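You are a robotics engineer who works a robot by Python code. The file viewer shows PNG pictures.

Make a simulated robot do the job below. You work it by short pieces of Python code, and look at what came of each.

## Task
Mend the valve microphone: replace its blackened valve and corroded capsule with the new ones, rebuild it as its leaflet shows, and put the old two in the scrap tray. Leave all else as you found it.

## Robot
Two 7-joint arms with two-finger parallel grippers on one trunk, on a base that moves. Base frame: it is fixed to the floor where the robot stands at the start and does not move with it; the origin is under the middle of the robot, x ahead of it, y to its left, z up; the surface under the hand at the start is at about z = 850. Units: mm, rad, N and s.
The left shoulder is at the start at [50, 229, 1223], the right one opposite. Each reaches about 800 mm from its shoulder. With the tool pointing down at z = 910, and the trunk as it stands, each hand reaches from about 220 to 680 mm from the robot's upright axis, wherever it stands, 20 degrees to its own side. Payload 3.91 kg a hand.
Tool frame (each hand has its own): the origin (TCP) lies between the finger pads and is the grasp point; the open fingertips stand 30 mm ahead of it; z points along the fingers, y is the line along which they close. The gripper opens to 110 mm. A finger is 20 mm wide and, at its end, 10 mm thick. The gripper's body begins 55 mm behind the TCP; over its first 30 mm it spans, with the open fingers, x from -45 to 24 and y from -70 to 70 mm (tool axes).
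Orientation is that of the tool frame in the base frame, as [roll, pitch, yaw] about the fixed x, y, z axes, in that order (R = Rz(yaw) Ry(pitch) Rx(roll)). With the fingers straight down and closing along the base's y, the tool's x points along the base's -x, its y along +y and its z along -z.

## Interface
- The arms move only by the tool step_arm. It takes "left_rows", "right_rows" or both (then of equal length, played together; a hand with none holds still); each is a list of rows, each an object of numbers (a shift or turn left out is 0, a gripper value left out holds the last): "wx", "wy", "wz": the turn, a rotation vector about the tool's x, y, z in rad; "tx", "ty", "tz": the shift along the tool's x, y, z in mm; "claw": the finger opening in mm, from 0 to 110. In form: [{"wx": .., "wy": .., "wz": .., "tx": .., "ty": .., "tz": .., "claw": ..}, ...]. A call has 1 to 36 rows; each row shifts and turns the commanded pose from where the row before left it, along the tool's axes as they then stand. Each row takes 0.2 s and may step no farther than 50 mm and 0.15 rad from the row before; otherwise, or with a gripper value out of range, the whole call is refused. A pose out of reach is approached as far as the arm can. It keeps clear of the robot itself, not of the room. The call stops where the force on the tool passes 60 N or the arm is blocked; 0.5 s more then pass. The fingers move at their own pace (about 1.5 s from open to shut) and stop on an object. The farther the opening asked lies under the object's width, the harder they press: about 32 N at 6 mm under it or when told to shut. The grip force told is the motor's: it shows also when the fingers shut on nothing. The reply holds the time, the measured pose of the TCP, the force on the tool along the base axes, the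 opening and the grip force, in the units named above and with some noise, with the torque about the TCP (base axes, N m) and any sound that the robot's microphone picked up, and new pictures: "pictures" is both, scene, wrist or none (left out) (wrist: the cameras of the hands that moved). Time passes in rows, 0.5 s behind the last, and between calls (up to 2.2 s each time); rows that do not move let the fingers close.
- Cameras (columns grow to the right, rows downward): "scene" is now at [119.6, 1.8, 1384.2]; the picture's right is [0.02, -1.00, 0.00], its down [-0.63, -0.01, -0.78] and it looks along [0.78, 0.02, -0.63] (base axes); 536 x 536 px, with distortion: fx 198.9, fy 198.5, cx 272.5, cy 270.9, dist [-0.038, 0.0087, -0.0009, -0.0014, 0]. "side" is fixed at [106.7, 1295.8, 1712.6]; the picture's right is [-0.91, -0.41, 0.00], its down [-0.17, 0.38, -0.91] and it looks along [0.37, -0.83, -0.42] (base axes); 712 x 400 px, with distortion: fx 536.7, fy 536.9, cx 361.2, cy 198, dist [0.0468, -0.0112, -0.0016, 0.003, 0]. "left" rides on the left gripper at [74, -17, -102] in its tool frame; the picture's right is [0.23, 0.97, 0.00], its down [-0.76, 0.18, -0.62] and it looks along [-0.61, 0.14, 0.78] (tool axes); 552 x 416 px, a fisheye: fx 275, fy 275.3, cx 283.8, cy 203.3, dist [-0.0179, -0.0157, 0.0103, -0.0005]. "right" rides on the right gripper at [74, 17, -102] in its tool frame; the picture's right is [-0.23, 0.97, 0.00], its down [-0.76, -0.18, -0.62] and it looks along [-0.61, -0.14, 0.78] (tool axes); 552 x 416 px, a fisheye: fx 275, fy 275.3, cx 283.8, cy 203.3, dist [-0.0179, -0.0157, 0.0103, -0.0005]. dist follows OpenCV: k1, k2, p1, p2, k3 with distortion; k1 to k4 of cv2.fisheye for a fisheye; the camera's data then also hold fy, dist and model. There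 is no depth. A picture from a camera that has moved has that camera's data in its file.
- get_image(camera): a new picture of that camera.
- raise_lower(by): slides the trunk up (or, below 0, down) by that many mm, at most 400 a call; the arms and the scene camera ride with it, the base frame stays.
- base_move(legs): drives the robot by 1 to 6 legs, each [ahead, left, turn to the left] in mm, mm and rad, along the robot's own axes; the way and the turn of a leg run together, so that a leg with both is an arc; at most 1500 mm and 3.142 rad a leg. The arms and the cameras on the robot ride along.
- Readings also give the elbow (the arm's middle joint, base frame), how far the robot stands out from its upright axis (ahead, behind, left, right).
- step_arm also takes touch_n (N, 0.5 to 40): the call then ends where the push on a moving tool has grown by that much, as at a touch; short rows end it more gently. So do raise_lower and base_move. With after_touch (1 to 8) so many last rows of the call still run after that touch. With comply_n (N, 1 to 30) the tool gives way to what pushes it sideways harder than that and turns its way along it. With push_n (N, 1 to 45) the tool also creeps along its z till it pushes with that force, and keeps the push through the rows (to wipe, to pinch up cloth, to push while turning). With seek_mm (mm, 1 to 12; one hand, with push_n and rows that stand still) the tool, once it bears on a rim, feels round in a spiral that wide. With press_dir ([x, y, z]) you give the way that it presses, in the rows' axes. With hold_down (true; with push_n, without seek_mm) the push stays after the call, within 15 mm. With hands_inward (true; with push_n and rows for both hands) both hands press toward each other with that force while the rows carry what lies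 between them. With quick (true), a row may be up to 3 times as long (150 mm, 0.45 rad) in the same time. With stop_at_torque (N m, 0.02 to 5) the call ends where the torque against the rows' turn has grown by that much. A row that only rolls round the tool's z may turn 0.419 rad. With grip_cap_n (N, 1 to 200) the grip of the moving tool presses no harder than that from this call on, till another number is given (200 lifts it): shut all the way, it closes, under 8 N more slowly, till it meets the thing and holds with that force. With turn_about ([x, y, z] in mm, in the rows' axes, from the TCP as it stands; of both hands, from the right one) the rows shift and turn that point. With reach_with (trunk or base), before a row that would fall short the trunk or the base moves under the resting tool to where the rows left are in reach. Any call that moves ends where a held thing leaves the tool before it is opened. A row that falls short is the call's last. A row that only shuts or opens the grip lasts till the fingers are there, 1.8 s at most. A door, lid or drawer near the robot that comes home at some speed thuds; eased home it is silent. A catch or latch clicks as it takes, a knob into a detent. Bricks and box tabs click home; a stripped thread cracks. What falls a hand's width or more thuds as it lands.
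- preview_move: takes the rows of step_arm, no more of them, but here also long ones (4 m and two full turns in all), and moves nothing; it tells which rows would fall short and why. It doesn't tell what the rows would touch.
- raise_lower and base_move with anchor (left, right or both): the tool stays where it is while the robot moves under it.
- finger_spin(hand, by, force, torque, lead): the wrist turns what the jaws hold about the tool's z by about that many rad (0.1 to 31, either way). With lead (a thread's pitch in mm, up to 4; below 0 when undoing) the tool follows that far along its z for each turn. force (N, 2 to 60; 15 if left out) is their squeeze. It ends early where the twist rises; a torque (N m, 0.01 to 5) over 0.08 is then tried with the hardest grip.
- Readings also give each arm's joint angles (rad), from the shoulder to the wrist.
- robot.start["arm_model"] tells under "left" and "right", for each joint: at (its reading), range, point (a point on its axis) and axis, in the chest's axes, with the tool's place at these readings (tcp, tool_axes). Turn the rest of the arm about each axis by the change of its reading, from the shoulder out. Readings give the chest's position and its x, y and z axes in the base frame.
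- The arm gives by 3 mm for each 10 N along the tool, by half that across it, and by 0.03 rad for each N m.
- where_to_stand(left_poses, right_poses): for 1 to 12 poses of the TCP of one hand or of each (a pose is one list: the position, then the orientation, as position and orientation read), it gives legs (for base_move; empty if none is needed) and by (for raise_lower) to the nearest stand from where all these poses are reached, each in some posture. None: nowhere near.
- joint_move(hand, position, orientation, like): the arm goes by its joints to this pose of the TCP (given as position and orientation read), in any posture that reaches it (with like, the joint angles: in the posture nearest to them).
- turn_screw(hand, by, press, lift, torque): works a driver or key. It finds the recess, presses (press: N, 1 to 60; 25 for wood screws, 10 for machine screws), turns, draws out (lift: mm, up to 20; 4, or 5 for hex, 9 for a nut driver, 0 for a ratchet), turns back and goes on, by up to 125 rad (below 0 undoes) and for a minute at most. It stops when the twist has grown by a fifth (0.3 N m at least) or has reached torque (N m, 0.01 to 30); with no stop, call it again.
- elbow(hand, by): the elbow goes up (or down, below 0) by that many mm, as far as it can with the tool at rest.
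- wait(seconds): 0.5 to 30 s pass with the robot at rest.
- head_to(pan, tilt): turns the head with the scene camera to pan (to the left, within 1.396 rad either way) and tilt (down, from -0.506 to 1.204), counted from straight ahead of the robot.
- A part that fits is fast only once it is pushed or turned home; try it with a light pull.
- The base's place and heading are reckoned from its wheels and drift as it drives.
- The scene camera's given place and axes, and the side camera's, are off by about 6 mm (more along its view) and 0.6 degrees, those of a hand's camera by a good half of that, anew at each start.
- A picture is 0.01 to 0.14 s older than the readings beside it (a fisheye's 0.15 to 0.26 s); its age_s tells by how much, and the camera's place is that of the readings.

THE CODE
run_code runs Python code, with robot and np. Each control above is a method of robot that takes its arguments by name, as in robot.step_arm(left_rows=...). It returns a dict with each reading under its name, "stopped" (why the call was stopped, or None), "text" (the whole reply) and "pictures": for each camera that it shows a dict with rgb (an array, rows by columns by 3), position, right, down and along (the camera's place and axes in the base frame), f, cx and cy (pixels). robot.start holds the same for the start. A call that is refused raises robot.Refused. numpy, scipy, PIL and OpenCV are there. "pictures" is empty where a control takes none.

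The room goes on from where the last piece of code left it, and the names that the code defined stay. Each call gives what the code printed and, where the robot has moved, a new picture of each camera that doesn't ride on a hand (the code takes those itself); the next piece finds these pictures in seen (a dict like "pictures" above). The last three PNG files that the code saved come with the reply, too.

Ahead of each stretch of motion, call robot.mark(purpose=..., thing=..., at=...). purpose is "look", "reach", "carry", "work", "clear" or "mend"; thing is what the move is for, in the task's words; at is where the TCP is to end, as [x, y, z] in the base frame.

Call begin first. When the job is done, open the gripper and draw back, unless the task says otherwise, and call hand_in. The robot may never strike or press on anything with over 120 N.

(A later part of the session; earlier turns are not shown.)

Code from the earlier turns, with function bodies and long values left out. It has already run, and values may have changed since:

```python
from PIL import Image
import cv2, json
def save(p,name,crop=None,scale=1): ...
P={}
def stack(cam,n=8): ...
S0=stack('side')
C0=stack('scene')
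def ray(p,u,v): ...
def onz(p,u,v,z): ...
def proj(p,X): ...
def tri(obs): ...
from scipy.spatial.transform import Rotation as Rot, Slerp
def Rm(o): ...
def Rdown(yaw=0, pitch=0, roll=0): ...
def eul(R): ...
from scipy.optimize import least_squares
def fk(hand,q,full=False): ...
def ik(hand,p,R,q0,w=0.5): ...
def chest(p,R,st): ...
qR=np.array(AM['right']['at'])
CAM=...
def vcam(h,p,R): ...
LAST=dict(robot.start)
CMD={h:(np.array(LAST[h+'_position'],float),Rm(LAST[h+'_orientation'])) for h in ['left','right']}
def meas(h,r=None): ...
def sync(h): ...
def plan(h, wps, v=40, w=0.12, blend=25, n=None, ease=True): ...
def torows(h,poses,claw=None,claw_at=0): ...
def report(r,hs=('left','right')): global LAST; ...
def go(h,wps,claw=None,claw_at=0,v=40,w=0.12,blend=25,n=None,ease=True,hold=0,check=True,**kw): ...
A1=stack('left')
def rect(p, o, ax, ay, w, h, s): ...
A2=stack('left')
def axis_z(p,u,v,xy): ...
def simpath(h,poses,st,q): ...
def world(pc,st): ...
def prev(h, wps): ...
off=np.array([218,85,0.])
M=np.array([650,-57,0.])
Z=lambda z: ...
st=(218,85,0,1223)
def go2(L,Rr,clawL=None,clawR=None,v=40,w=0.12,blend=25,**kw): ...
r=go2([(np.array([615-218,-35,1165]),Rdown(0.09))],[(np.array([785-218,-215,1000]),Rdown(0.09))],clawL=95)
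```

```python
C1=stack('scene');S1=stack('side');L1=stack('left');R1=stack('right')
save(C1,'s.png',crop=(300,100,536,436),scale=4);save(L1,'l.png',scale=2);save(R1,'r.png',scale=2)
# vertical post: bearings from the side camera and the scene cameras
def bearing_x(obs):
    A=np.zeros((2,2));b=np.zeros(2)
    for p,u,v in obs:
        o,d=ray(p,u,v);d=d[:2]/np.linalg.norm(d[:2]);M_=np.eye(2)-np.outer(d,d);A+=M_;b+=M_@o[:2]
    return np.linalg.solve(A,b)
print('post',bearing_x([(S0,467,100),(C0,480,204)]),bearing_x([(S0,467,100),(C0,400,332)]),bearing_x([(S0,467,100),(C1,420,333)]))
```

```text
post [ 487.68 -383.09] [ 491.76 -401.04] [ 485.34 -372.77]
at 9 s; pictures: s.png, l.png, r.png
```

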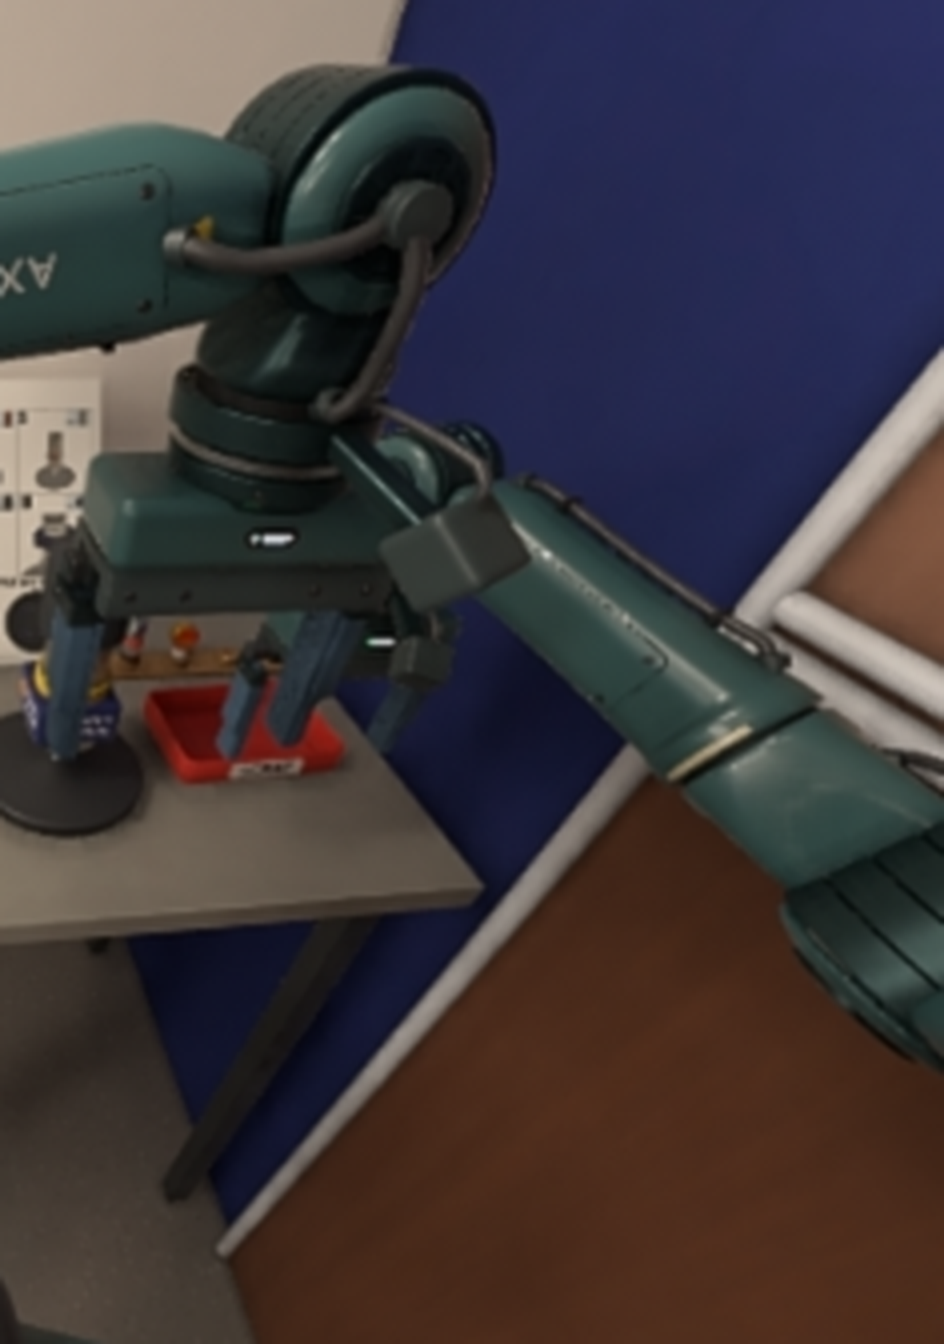

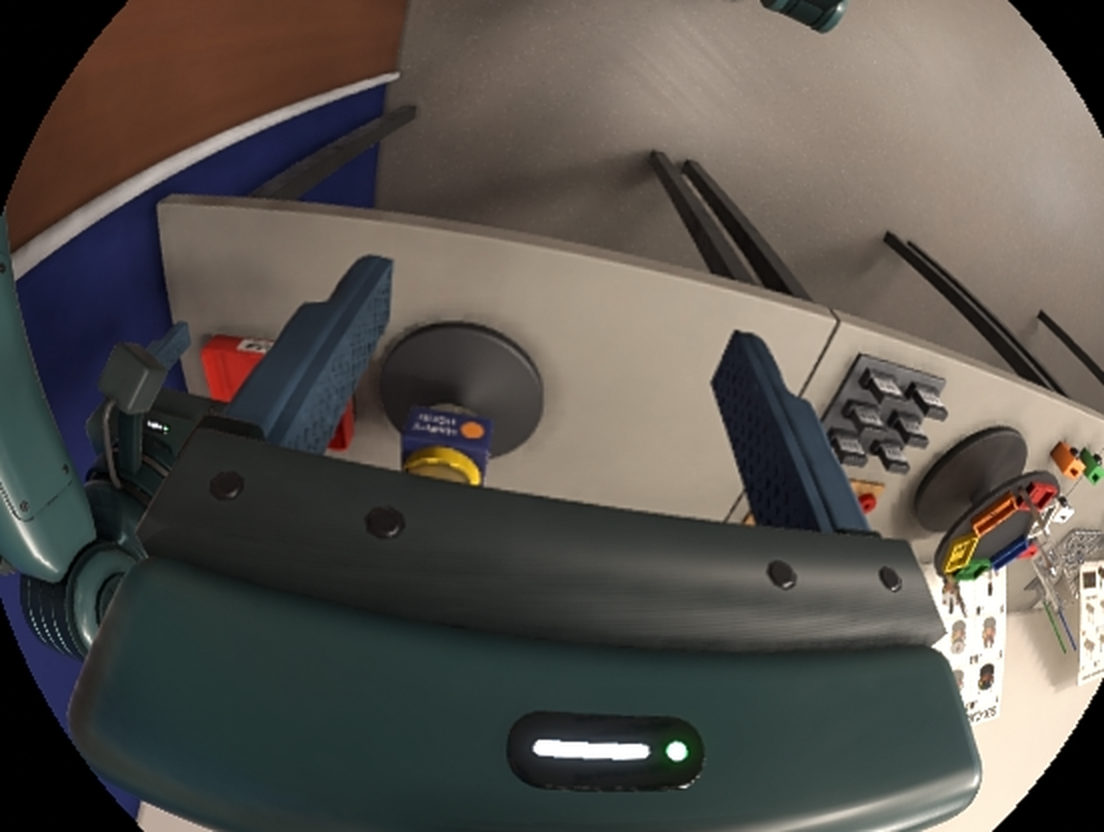

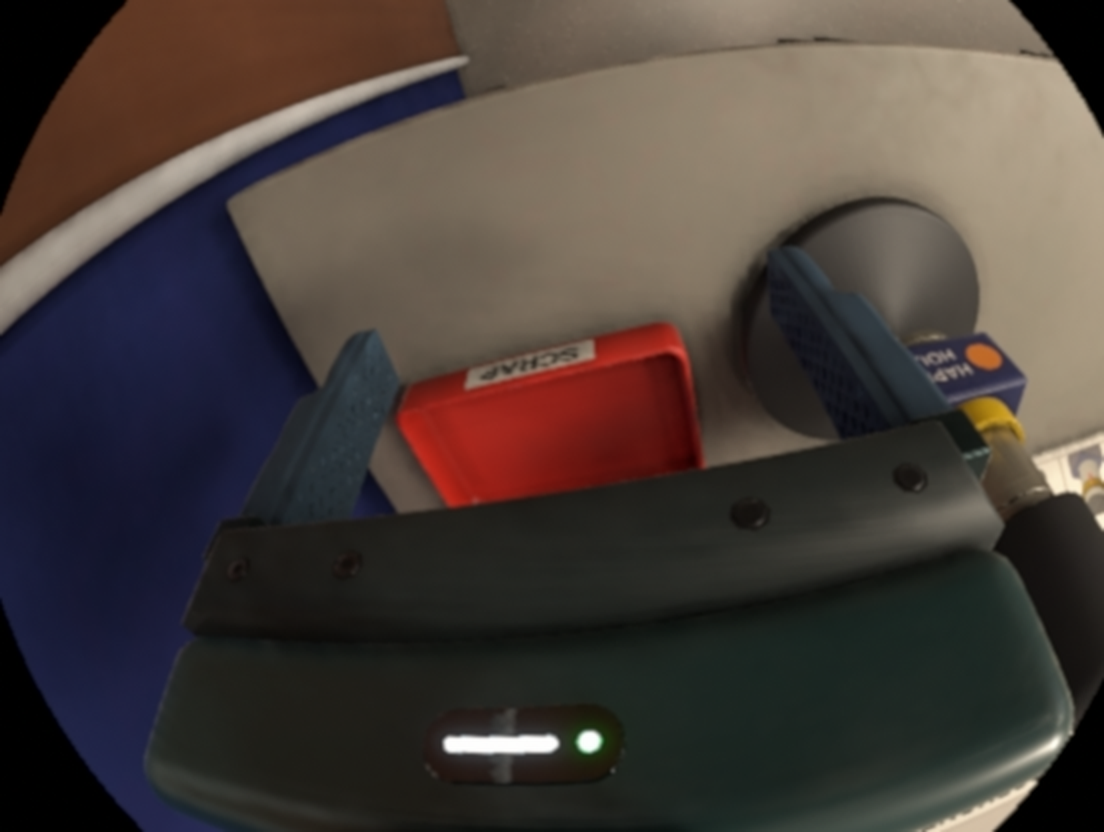

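```python
def edgepts(p,col,r0,r1):
    g=p['rgb'][r0:r1,col].astype(float).min(1);m=g>0.55*g.max();i=np.where(m)[0];return r0+i.min()-.5,r0+i.max()+.5
ob=[]
for p,col,r0,r1 in [(L1,40,95,135),(R1,40,100,145),(P['right'],40,205,260),(P['left'],40,95,125)]:
    a,b=edgepts(p,col,r0,r1);print(a,b);ob.append((p,col,(a+b)/2))
    o,d1=ray(p,col,a);o,d2=ray(p,col,b);print(o[:2],np.degrees(np.arctan2(d1[1],d1[0])),np.degrees(np.arctan2(d2[1],d2[0])))
print(bearing_x(ob+[(C1,300+500/4,100+930/4),(C0,400,332)]))
print(bearing_x([ob[1],(C1,300+500/4,100+930/4)]),bearing_x([ob[1],ob[2]]))
qn=np.array(LAST['right_joint angles']);pc,Rc=fk('right',qn)
for dq in [0,-.1,-.2,-.3,-.4]:
    q0=qn.copy();q0[2]-=dq*2
    q,e=ik('right',pc,Rc,q0);print(q,round(e,2),world(fk('right',q,True)[2][3],(218,87,0,1223)))
```

```text
103.5 115.5
[324.7 -56.8] -63.856985257508825 -61.22034002119185
105.5 131.5
[ 490.9 -204.4] -89.75926217764136 -84.19546232181992
204.5 228.5
[ 451.8 -204.4] -76.84071909350996 -73.51744732103498
94.5 102.5
[333.5  75. ] -71.22990851889813 -69.40415435366124
[ 505.63 -412.24]
[ 501.95 -409.32] [ 500.86 -389.16]
[ 1.15  0.65 -0.92  1.23  1.12 -1.8   0.32] 0.0 [ 506.99 -317.29 1129.91]
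[ 1.11  0.62 -0.83  1.23  1.05 -1.84  0.3 ] 0.0 [ 507.25 -310.76 1119.14]
[ 1.07  0.59 -0.74  1.23  0.98 -1.88  0.27] 0.0 [ 507.65 -303.67 1109.25]
[ 1.04  0.56 -0.66  1.23  0.91 -1.91  0.25] 0.0 [ 508.16 -296.18 1100.29]
[ 1.01  0.53 -0.59  1.23  0.84 -1.94  0.22] 0.0 [ 508.77 -288.43 1092.26]
at 9 s; pictures: none, as the robot has not moved
```

```python
robot.mark(purpose='reach',thing='microphone',at=[612,-30,1165])
r=robot.elbow(hand='right',by=-35);report(r);print(r['stands out'])
r=robot.base_move(legs=[[214,4,0]]);report(r);print(r['robot x, y, heading'],r['chest position'],r['chest axes'],r['stands out'])
sync('left');sync('right')
L2=stack('left');R2=stack('right');C2=stack('scene');S2=stack('side')
save(L2,'l.png',scale=2);save(R2,'r.png',scale=2)
```

```text
left p [ 396.2  -33.6 1162.6] err [-0.8  1.4 -2.4] rot [-1. -3.  6.] F [0.2, 0.8, 0.1] T [-0.01, 0.0, -0.01] w 94.9 g 0.1 elb [344.9, 258.4, 1296.4]
right p [ 566.8 -214.8 1000.7] err [-0.2  0.2  0.7] rot [ 5. -3.  3.] F [-0.3, 0.6, 1.0] T [0.01, 0.02, 0.04] w 110.1 g 0.0 elb [288.0, -294.9, 1096.5]
[612.0, 295.0, 295.0, 452.0]
left p [ 619.8  -33.  1162.5] err [222.8   2.   -2.5] rot [-1. -3.  3.] F [0.3, -0.1, -0.6] T [0.0, -0.01, -0.01] w 94.9 g 0.1 elb [571.7, 259.6, 1294.6]
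right p [ 789.8 -214.2  999.7] err [222.8   0.8  -0.3] rot [ 3. -3.  1.] F [0.3, -0.1, -1.1] T [-0.03, 0.01, -0.02] w 110.1 g 0.1 elb [515.4, -292.3, 1097.8]
[227.0, 89.8, 0.001] [223.4, 90.2, 1223.3] [[1.0, -0.0002, -0.0004], [0.0002, 1.0, 0.0], [0.0004, 0.0, 1.0]] [613.0, 295.0, 295.0, 452.0]
at 12 s; pictures: scene, side, l.png, r.png
```

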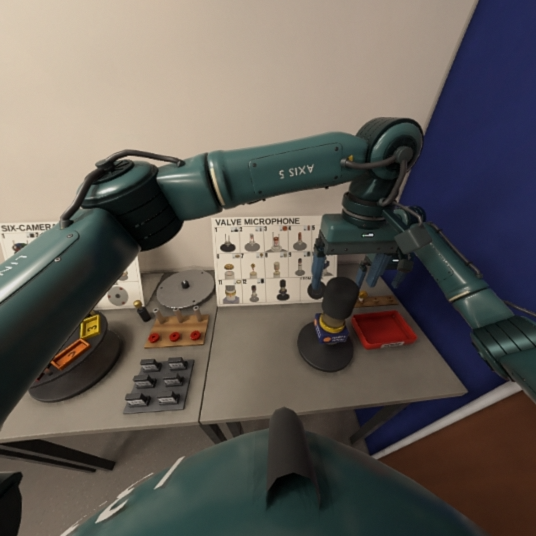

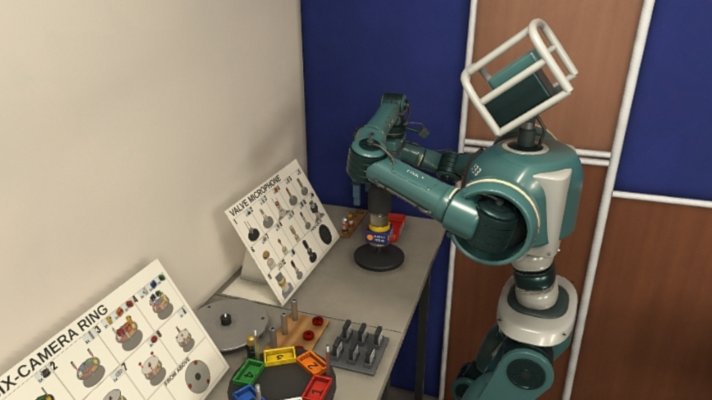

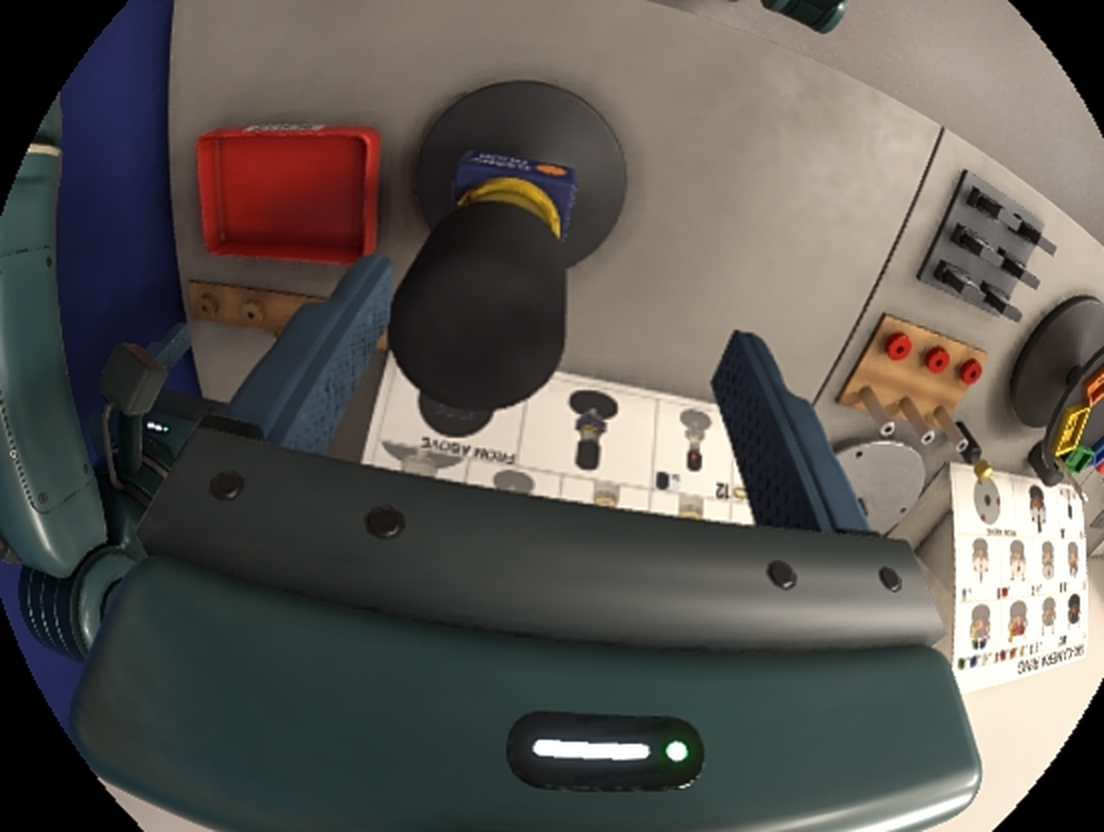

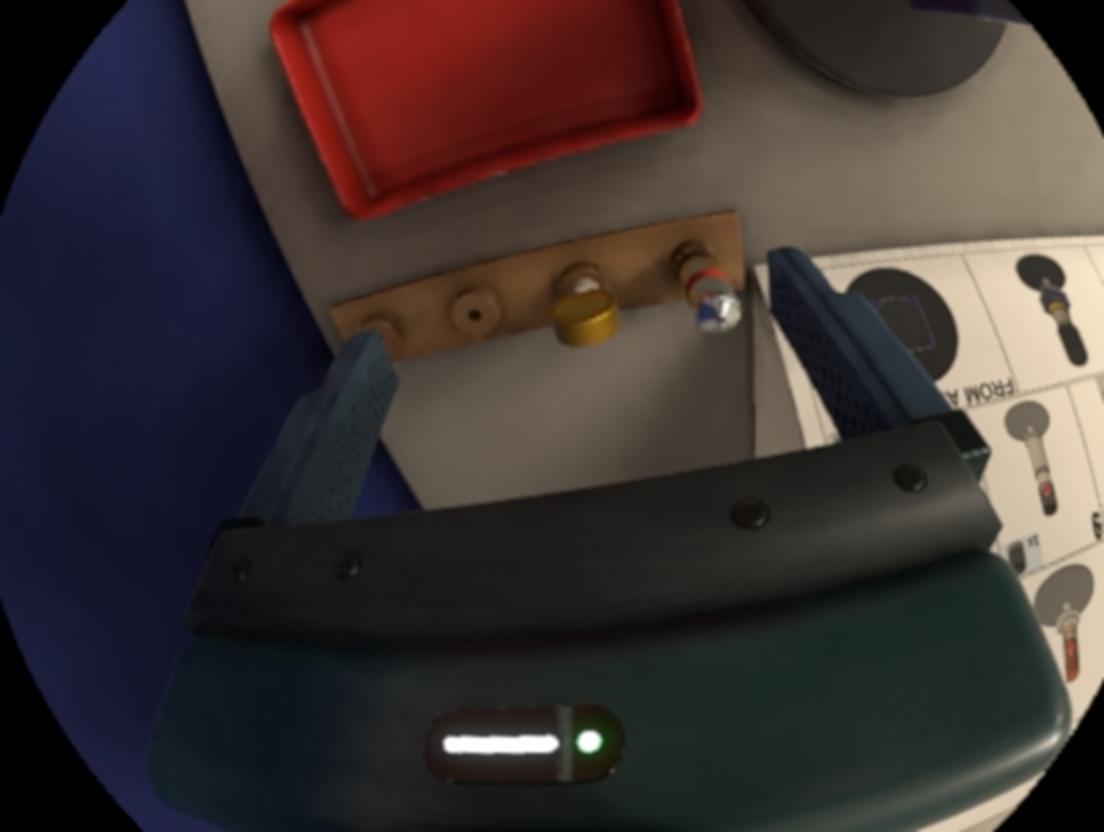

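```python
from PIL import ImageDraw
def crop(p,box,s,pts=(),lines=(),gain=1.0,gamma=1.0,grid=True):
    x0,y0,x1,y1=box
    Mx=np.array([[1/s,0,x0],[0,1/s,y0]],float)   # out pixel (i,j) -> src (x0+i/s, y0+j/s)
    a=cv2.warpAffine(p['rgb'],Mx,(int((x1-x0)*s),int((y1-y0)*s)),flags=cv2.INTER_CUBIC|cv2.WARP_INVERSE_MAP)
    a=(255*np.clip(gain*a/255.,0,1)**gamma).astype('uint8')
    im=Image.fromarray(a);d=ImageDraw.Draw(im)
    if grid:
        for x in range((x0//10+1)*10,x1,10): d.line([((x-x0)*s,0),((x-x0)*s,6)],fill=(0,255,255));d.text(((x-x0)*s+2,6),str(x),fill=(0,255,255))
        for y in range((y0//10+1)*10,y1,10): d.line([(0,(y-y0)*s),(6,(y-y0)*s)],fill=(0,255,255));d.text((8,(y-y0)*s-4),str(y),fill=(0,255,255))
    for u,v in pts: 
        x,y=(u-x0)*s,(v-y0)*s;d.ellipse([x-2,y-2,x+2,y+2],fill=(0,255,0))
    for L in lines:
        d.line([((u-x0)*s,(v-y0)*s) for u,v in L],fill=(0,255,0),width=1)
    return im
def mosaic(ims,name,cols=2):
    W=max(i.width for i in ims);H=max(i.height for i in ims);rows=(len(ims)+cols-1)//cols
    m=Image.new('RGB',(W*cols,H*rows))
    for k,i in enumerate(ims): m.paste(i,((k%cols)*W,(k//cols)*H))
    m.save(name)
def toolpose(p,h):
    # tool pose implied by the camera's given place and axes
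    c=CAM[h];A=np.array([c['r'],c['d'],c['a']],float).T;B=np.array([p['right'],p['down'],p['along']]).T
    U,_,Vt=np.linalg.svd(B@A.T);R=U@Vt
    return np.array(p['position'])-R@c['p'],R
print(toolpose(L2,'left'),meas('left'))
def fingerlines(v,w):
    L=[]
    for s in (-1,1):
        y=s*w/2
        L.append(proj(v,[[10,y,-20],[10,y,30],[-10,y,30],[-10,y,-20]]));L.append(proj(v,[[10,y,30],[10,y+s*10,30],[10,y+s*10,10]]))
    return L
vl=vcam('left',np.zeros(3),np.eye(3));vr=vcam('right',np.zeros(3),np.eye(3))
mosaic([crop(P['left'],(140,115,210,185),10,lines=fingerlines(vl,110),gamma=.6),crop(P['left'],(350,155,420,225),10,lines=fingerlines(vl,110),gamma=.6),crop(L1,(150,115,220,185),10,lines=fingerlines(vl,95),gamma=.6),crop(L1,(340,155,410,225),10,lines=fingerlines(vl,95),gamma=.6)],'a.png')
mosaic([crop(R1,(145,155,215,225),10,lines=fingerlines(vr,110),gamma=.6),crop(R2,(365,115,435,185),10,lines=fingerlines(vr,110),gamma=.6)],'b.png')
```

```text
(array([ 618.83,  -31.26, 1161.68]), array([[-1.  , -0.09,  0.  ],
       [-0.09,  1.  , -0.  ],
       [-0.  , -0.  , -1.  ]])) (array([ 619.8,  -33. , 1162.5]), array([[-1.  , -0.09,  0.  ],
       [-0.09,  1.  , -0.  ],
       [-0.  , -0.  , -1.  ]]))
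at 12 s; pictures: a.png, b.png
```

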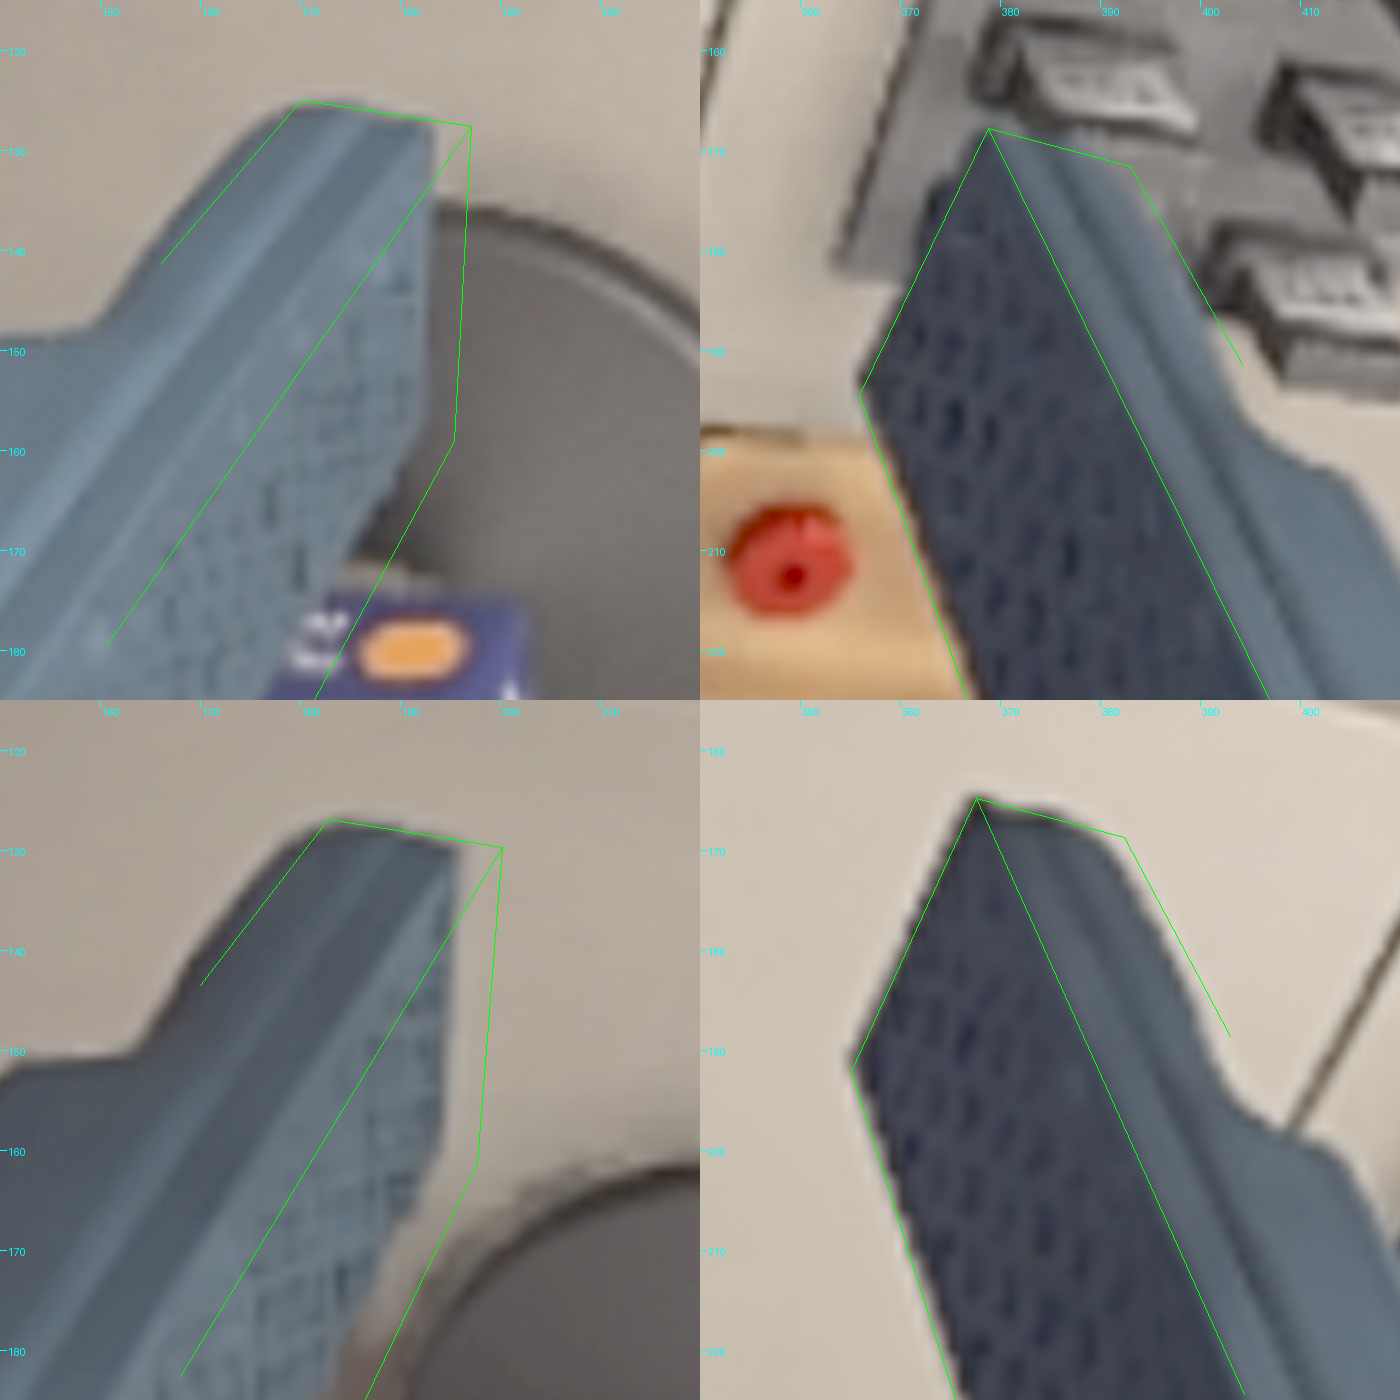

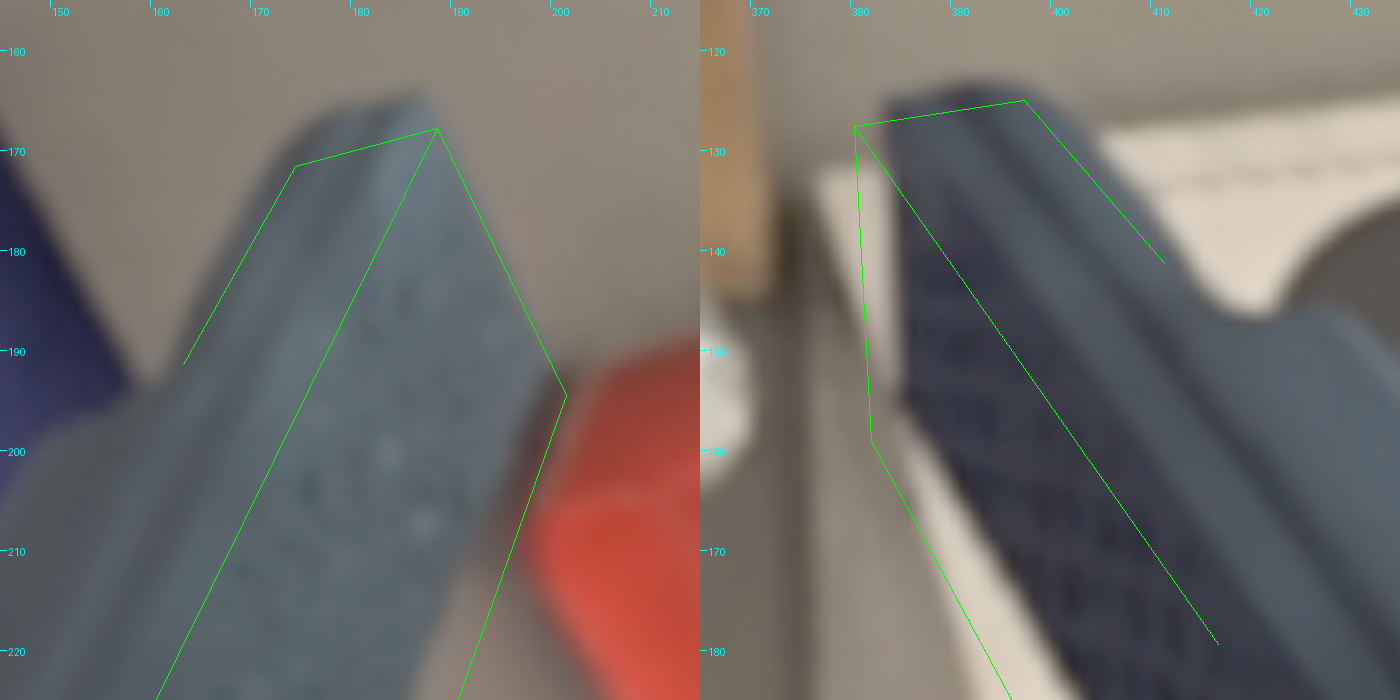

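```python
rd={'P':(P['left'],'left',[406.3,90.6,1215.5]),'A1':(A1,'left',[790.8,116.4,1124.3]),'A2':(A2,'left',[746.9,123.7,1035.]),'L1':(L1,'left',[396.3,-33.7,1162.7]),'L2':(L2,'left',[619.8,-33,1162.5]),'PR':(P['right'],'right',[527,-221,1000.1]),'R1':(R1,'right',[566.7,-214.6,1000.5]),'R2':(R2,'right',[789.8,-214.2,999.7])}
for k,(p,h,t) in rd.items():
    q,R=toolpose(p,h);print(k,q-t,R.T@(q-t),R.T@(np.array(p['position'])-t))
for h,p in [('left',L2),('right',R2)]:
    q,R=meas(h);print((Rot.from_matrix(toolpose(p,h)[1]@R.T).as_rotvec()*1000))
    a,B=fk(h,np.array(LAST[h+'_joint angles']));print(a+LAST['chest position']-q,Rot.from_matrix(B@R.T).as_rotvec()*1000)
print(L2['position'],robot.get_image(camera='left')['pictures']['left']['position'])
```

```text
P [1.2  1.51 0.42] [-1.2   1.51 -0.41] [  72.8   -15.49 -102.41]
A1 [ 0.89  1.44 -1.37] [0.66 1.5  1.43] [  74.66  -15.5  -100.57]
A2 [ 1.16 -0.89 -0.26] [-0.82 -0.79  0.96] [  73.18  -17.79 -101.04]
L1 [0.87 0.48 0.11] [-0.91  0.4  -0.11] [  73.09  -16.6  -102.11]
L2 [-0.97  1.74 -0.82] [0.81 1.82 0.82] [  74.81  -15.18 -101.18]
PR [-1.07 -0.07  0.04] [ 1.07 -0.07 -0.04] [  75.07   16.93 -102.04]
R1 [-0.28  0.7  -0.26] [0.21 0.73 0.26] [  74.21   17.73 -101.74]
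R2 [ 1.21  0.44 -0.7 ] [-1.25  0.33  0.7 ] [  72.75   17.33 -101.3 ]
[-0.49  1.5  -2.05]
[-0.61  2.46  1.1 ] [-1.5  -1.41  0.31]
[-0.02  2.35  3.86]
[-0.28  0.65  0.73] [-0.73  1.9   0.68]
[ 546.5  -54.7 1263.6] [ 546.5  -54.7 1263.6]
at 12 s; pictures: none, as the robot has not moved
```

```python
from scipy.ndimage import map_coordinates, gaussian_filter
MNT={'left':np.zeros(6),'right':np.zeros(6)}
def hcam(h,p,R,m=None,base=None):
    m=MNT[h] if m is None else m
    c=CAM[h];A=np.array([c['r'],c['d'],c['a']],float).T;U,_,Vt=np.linalg.svd(A);A=Rot.from_rotvec(m[3:]/1000).as_matrix()@U@Vt
    d=dict(base or P[h]);B=R@A
    d.update(position=p+R@(c['p']+m[:3]),right=B[:,0],down=B[:,1],along=B[:,2],hand=h,tcp=np.array(p),R=R);return d
def shot(h,n=6):
    s=stack(h,n);p,R=meas(h);d=hcam(h,p,R,base=s);d['w']=LAST[h+'_gripper_width'];return d
def recam(d,m=None): return hcam(d['hand'],d['tcp'],d['R'],m,base=d)
FO={'left':[((10,-55,30),(183.3,127.0)),((-10,-55,30),(182.0,157.5)),((10,55,30),(378.6,167.8)),((-10,55,30),(365.6,193.0)),((10,-47.45,30),(195.9,129.5)),((-10,-47.45,30),(193.8,159.5)),((10,47.45,30),(367.5,164.4)),((-10,47.45,30),(355.0,190.8))],
'right':[((10,-55,30),(187.6,164.0)),((-10,-55,30),(199.6,190.5)),((10,55,30),(383.3,124.9)),((-10,55,30),(385.2,155.3))]}
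def fres(h,m,dl):
    v=hcam(h,np.zeros(3),np.eye(3),m)
    X=np.array([a for a,b in FO[h]],float);X[:,1]+=np.sign(X[:,1])*dl
    return ((proj(v,X)-np.array([b for a,b in FO[h]]))/0.5).ravel()
for h in FO:
    s=least_squares(lambda x:np.r_[fres(h,x[:6],x[6]),x[:3]/2.5,x[3:6]/5,x[6]/0.7],np.zeros(7));print(h,s.x,s.fun[:-7]*.5);MNT[h]=s.x[:6]
L2=hcam('left',*meas('left'),base=L2);R2=hcam('right',*meas('right'),base=R2)
def circ(c,r,a0=0,a1=360,n=60):
    t=np.radians(np.linspace(a0,a1,n));return np.array(c,float)+r*np.stack([np.cos(t),np.sin(t),0*t],1)
def sil(p,xy,r,z0,z1,side,n=12):
    d=np.array(xy[:2])-p['position'][:2];D=np.linalg.norm(d);a=np.arctan2(d[1],d[0])+side*(np.pi/2+np.arcsin(r/D))
    return np.array([[xy[0]+r*np.cos(a),xy[1]+r*np.sin(a),z] for z in np.linspace(z0,z1,n)])
def snap(p,uv,rng=3,sig=0.6):
    # move each point of a projected curve along its normal to the strongest colour edge
    im=p['rgb'].astype(float);t=np.gradient(uv,axis=0);t/=np.linalg.norm(t,axis=1)[:,None];nr=np.stack([-t[:,1],t[:,0]],1)
    s=np.arange(-rng-1,rng+1.01,.1);out=[];st=[]
    for q,n_,t_ in zip(uv,nr,t):
        pr=0
        for k in (-1,0,1):
            X=q+k*t_+s[:,None]*n_
            pr=pr+np.stack([map_coordinates(im[...,c],[X[:,1],X[:,0]],order=1,mode='nearest') for c in range(3)],1)/3
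        g=np.linalg.norm(np.gradient(gaussian_filter(pr,(sig*10,0),mode='nearest'),axis=0),axis=1)*10
        i=10+np.argmax(g[10:-10]);out.append(q+s[i]*n_);st.append(g[i])
    return np.array(out),np.array(st)
def rays(p,uv):
    return np.array([ray(p,*q)[1] for q in uv])
def circ_res(p,uv,c,r):
    d=rays(p,uv);o=p['position'];X=o+d*((c[2]-o[2])/d[:,2])[:,None]
    e=X[:,:2]-np.array(c[:2]);n=np.linalg.norm(e,axis=1);u=e/n[:,None]
    k=np.abs(d[:,2])/np.sqrt(d[:,2]**2+((d[:,:2]*u).sum(1))**2)
    return (n-r)*k
def sil_res(p,uv,xy,r):
    d=rays(p,uv)[:,:2];d/=np.linalg.norm(d,axis=1)[:,None];e=np.array(xy[:2])-p['position'][:2]
    return np.abs(d[:,0]*e[1]-d[:,1]*e[0])-r
Mx=(650,-57)
ls=[proj(L2,circ((*Mx,858),79)),proj(L2,circ((*Mx,1075),35)),proj(L2,circ((*Mx,1010),35)),proj(L2,circ((*Mx,955),32))]
crop(L2,(180,25,330,215),7,lines=ls,gamma=.55).save('a.png')
crop(R2,(340,0,520,70),6,lines=[proj(R2,circ((*Mx,858),79))],gamma=.55).save('b.png')
```

```text
left [ 1.02  1.03 -1.45 -1.2  -3.31  1.1   1.66] [-0.06 -0.23 -0.19  0.4  -0.14 -0.64  0.11  0.55  0.32 -0.73  0.18  0.49 -0.2  -0.15 -0.04  0.42]
right [-1.53 -0.83 -0.61  3.14 -1.84 -6.01  1.15] [-0.25 -0.04  0.52  0.38  0.12 -0.79 -0.35  0.53]
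at 12 s; pictures: a.png, b.png
```

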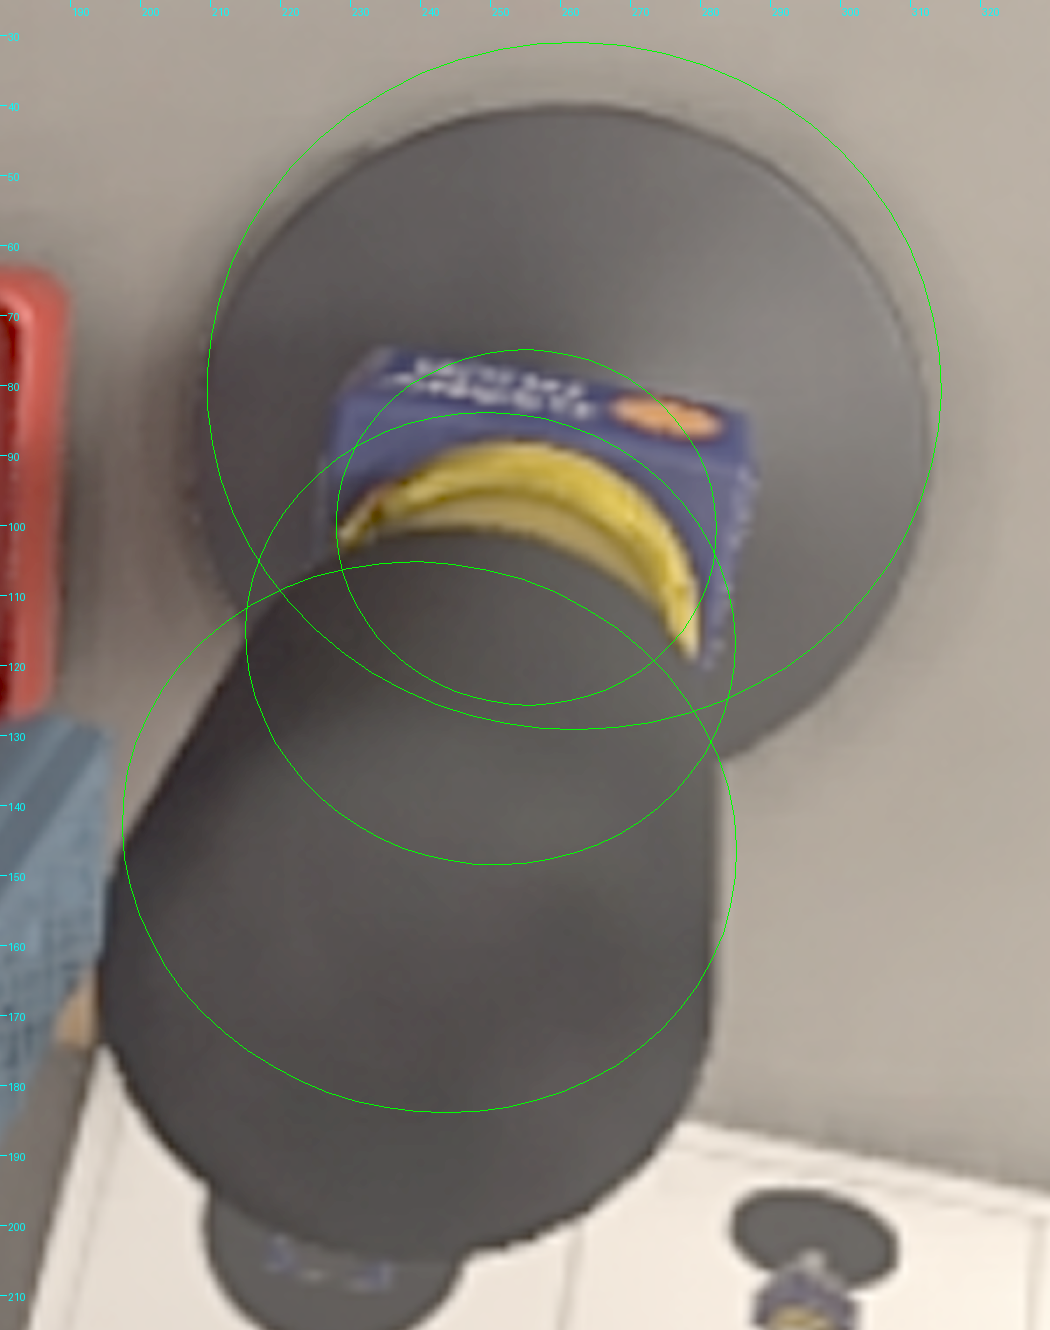

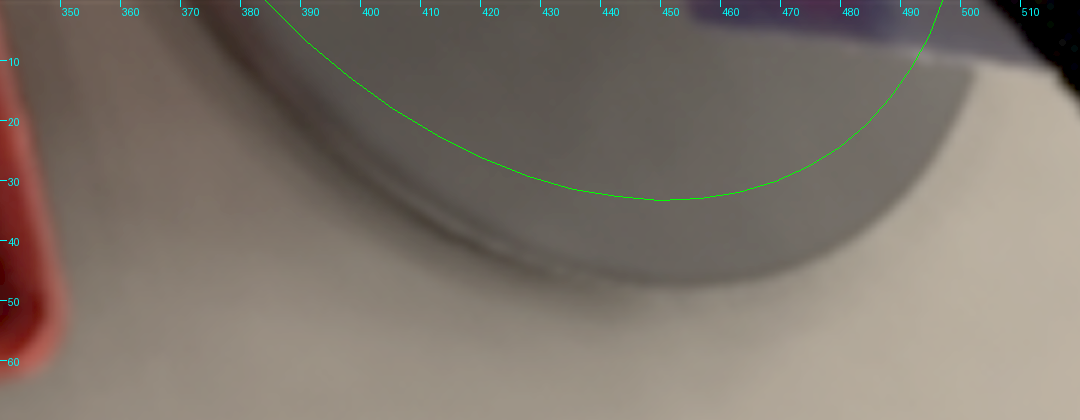

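```python
Mx=np.array([664,-61.])
def edge(p,X,rng=3,minst=1.5):
    uv,st=snap(p,proj(p,X),rng);return uv[st>minst]
e1=edge(L2,circ((*Mx,858),79,20,215,40),4);e2=edge(R2,circ((*Mx,858),79,-25,15,15),5)
f1=edge(L2,sil(L2,Mx,35,1025,1055,1),4);f2=edge(L2,sil(L2,Mx,35,1025,1055,-1),4)
s=least_squares(lambda x:np.r_[circ_res(L2,e1,x[:3],x[3]),circ_res(R2,e2,x[:3],x[3])*.5,sil_res(L2,f1,x[:2],x[4]),sil_res(L2,f2,x[:2],x[4])],[*Mx,858,79,35],loss='soft_l1',f_scale=.5);print(s.x,np.std(s.fun))
Mx=s.x[:2]
crop(L2,(180,25,330,215),7,pts=np.r_[e1,f1,f2],lines=[proj(L2,circ((*Mx,z),r_)) for z,r_ in [(1075,35),(1010,35),(955,32)]],gamma=.55).save('a.png')
print(tri([(L2,471,64),(C2,200.5,419)]),tri([(L2,448.5,173),(C2,174.5,334.5)]))
for nm,a,b in [('tray far L',(188,128),(350,58)),('tray far R',(103,127),(179,108)),('board',(94,140),(165.5,152.5))]: print(nm,tri([(L2,*a),(R2,*b)]))
crop(C2,(290,265,430,380),8,lines=[proj(C2,circ((*Mx,z),r_)) for z,r_ in [(858,79),(1075,35),(1010,35),(955,32)]],gamma=.7).save('b.png')
```

```text
[665.04 -56.55 857.84  81.15  35.7 ] 1.5497571736110651
(array([471.46, 255.54, 850.24]), [1.0, 1.0]) (array([718.02, 429.05, 777.41]), [14.8, 14.8])
tray far L (array([ 756.32, -152.53,  860.38]), [0.2, 0.2])
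tray far R (array([ 769.12, -297.66,  899.06]), [0.8, 0.8])
board (array([ 820.22, -341.67,  867.91]), [0.5, 0.5])
at 12 s; pictures: a.png, b.png
```

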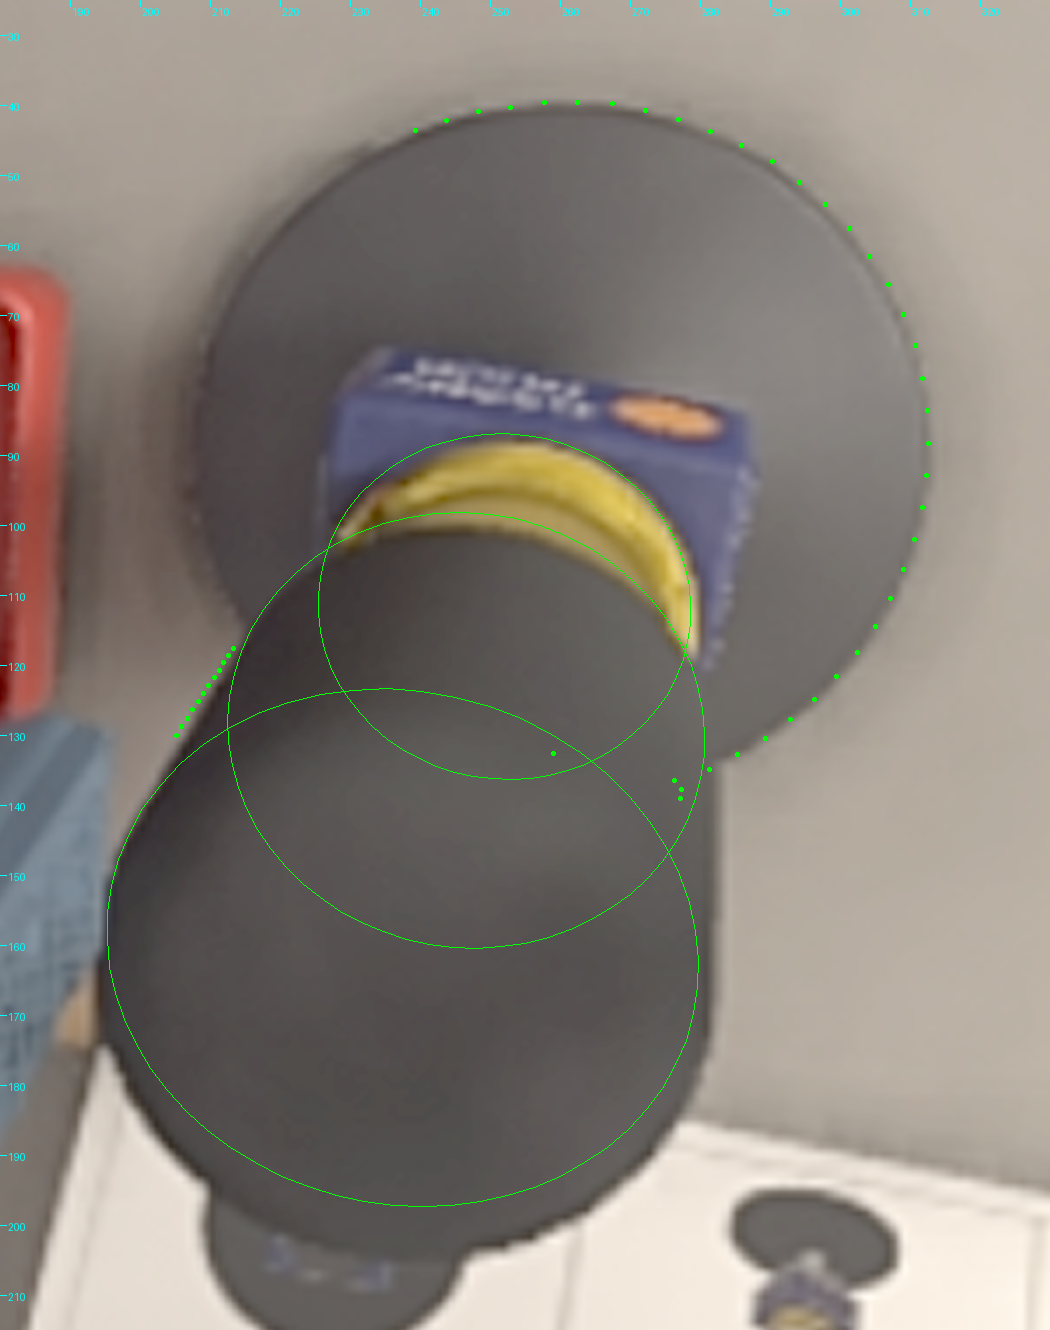

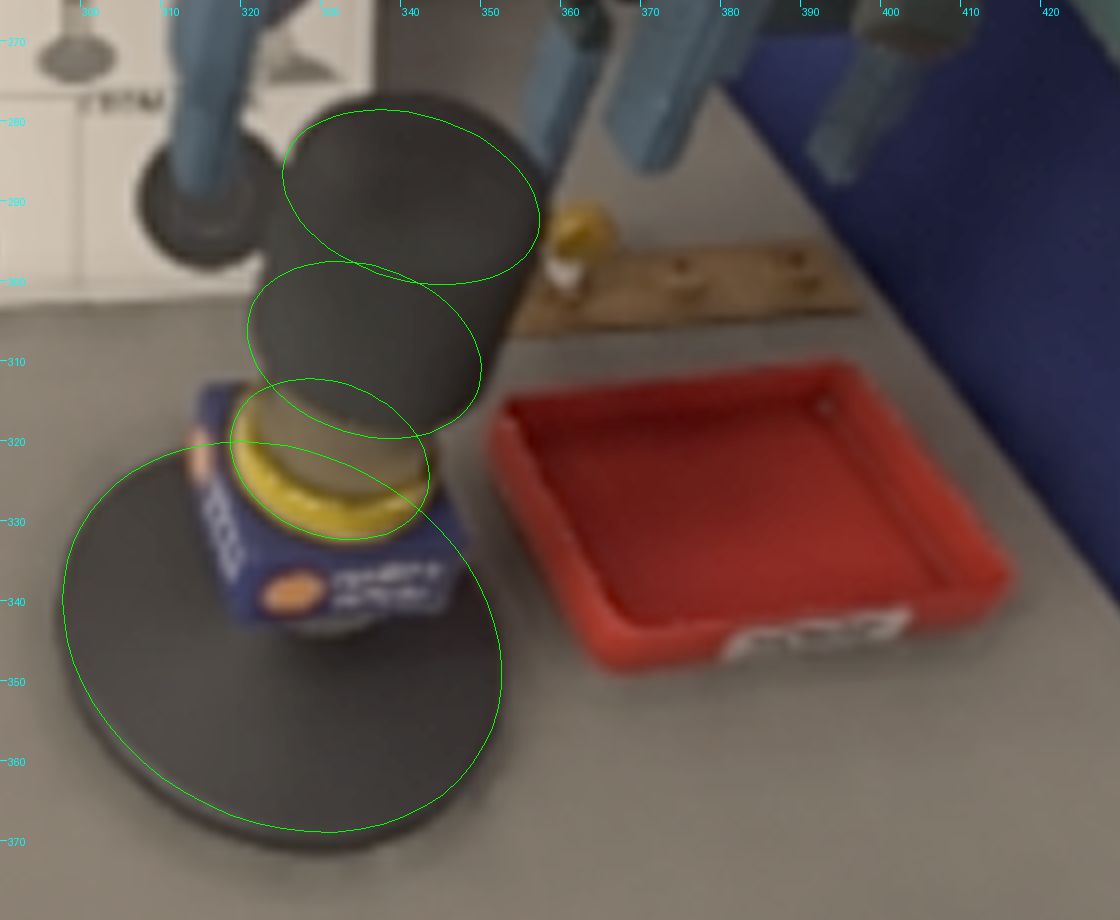

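```python
Mx=np.array([665,-55.5])
e1=edge(L2,circ((*Mx,858),81,30,215,40),3);e2=edge(R2,circ((*Mx,858),81,-10,25,15),4)
f1=edge(L2,sil(L2,Mx,35.5,1035,1060,1),4);f2=edge(L2,sil(L2,Mx,35.5,1025,1055,-1),4)
s=least_squares(lambda x:np.r_[circ_res(L2,e1,x[:3],x[3]),circ_res(R2,e2,x[:3],x[3])*.5,sil_res(L2,f1,x[:2],x[4]),sil_res(L2,f2,x[:2],x[4])],[*Mx,858,79,35],loss='soft_l1',f_scale=.5);print(s.x,np.std(s.fun))
Mx=s.x[:2]
YT=0.09;RD=Rdown(YT)
# the commanded pose is kept apart from the measured one
CMD['left']=(meas('left')[0],meas('left')[1])
robot.mark(purpose='reach',thing='foam windscreen',at=[*Mx,1075])
r=go('left',[([*Mx,1128],RD)])
L3=shot('left');save(L3,'l.png',scale=2)
```

```text
[663.92 -55.33 861.32  80.18  35.97] 0.5288180491582126
left p [ 663.7  -57.2 1128.6] err [-0.22 -1.87  0.6 ] rot [-1. -1.  3.] F [0.7, 0.0, -0.5] T [0.03, -0.01, 0.01] w 94.9 g 0.0 elb [563.0, 224.6, 1277.2]
  >> left joints allow a turn about the tool's z of: [1.222, -4.887]
at 14 s; pictures: scene, side, l.png
```

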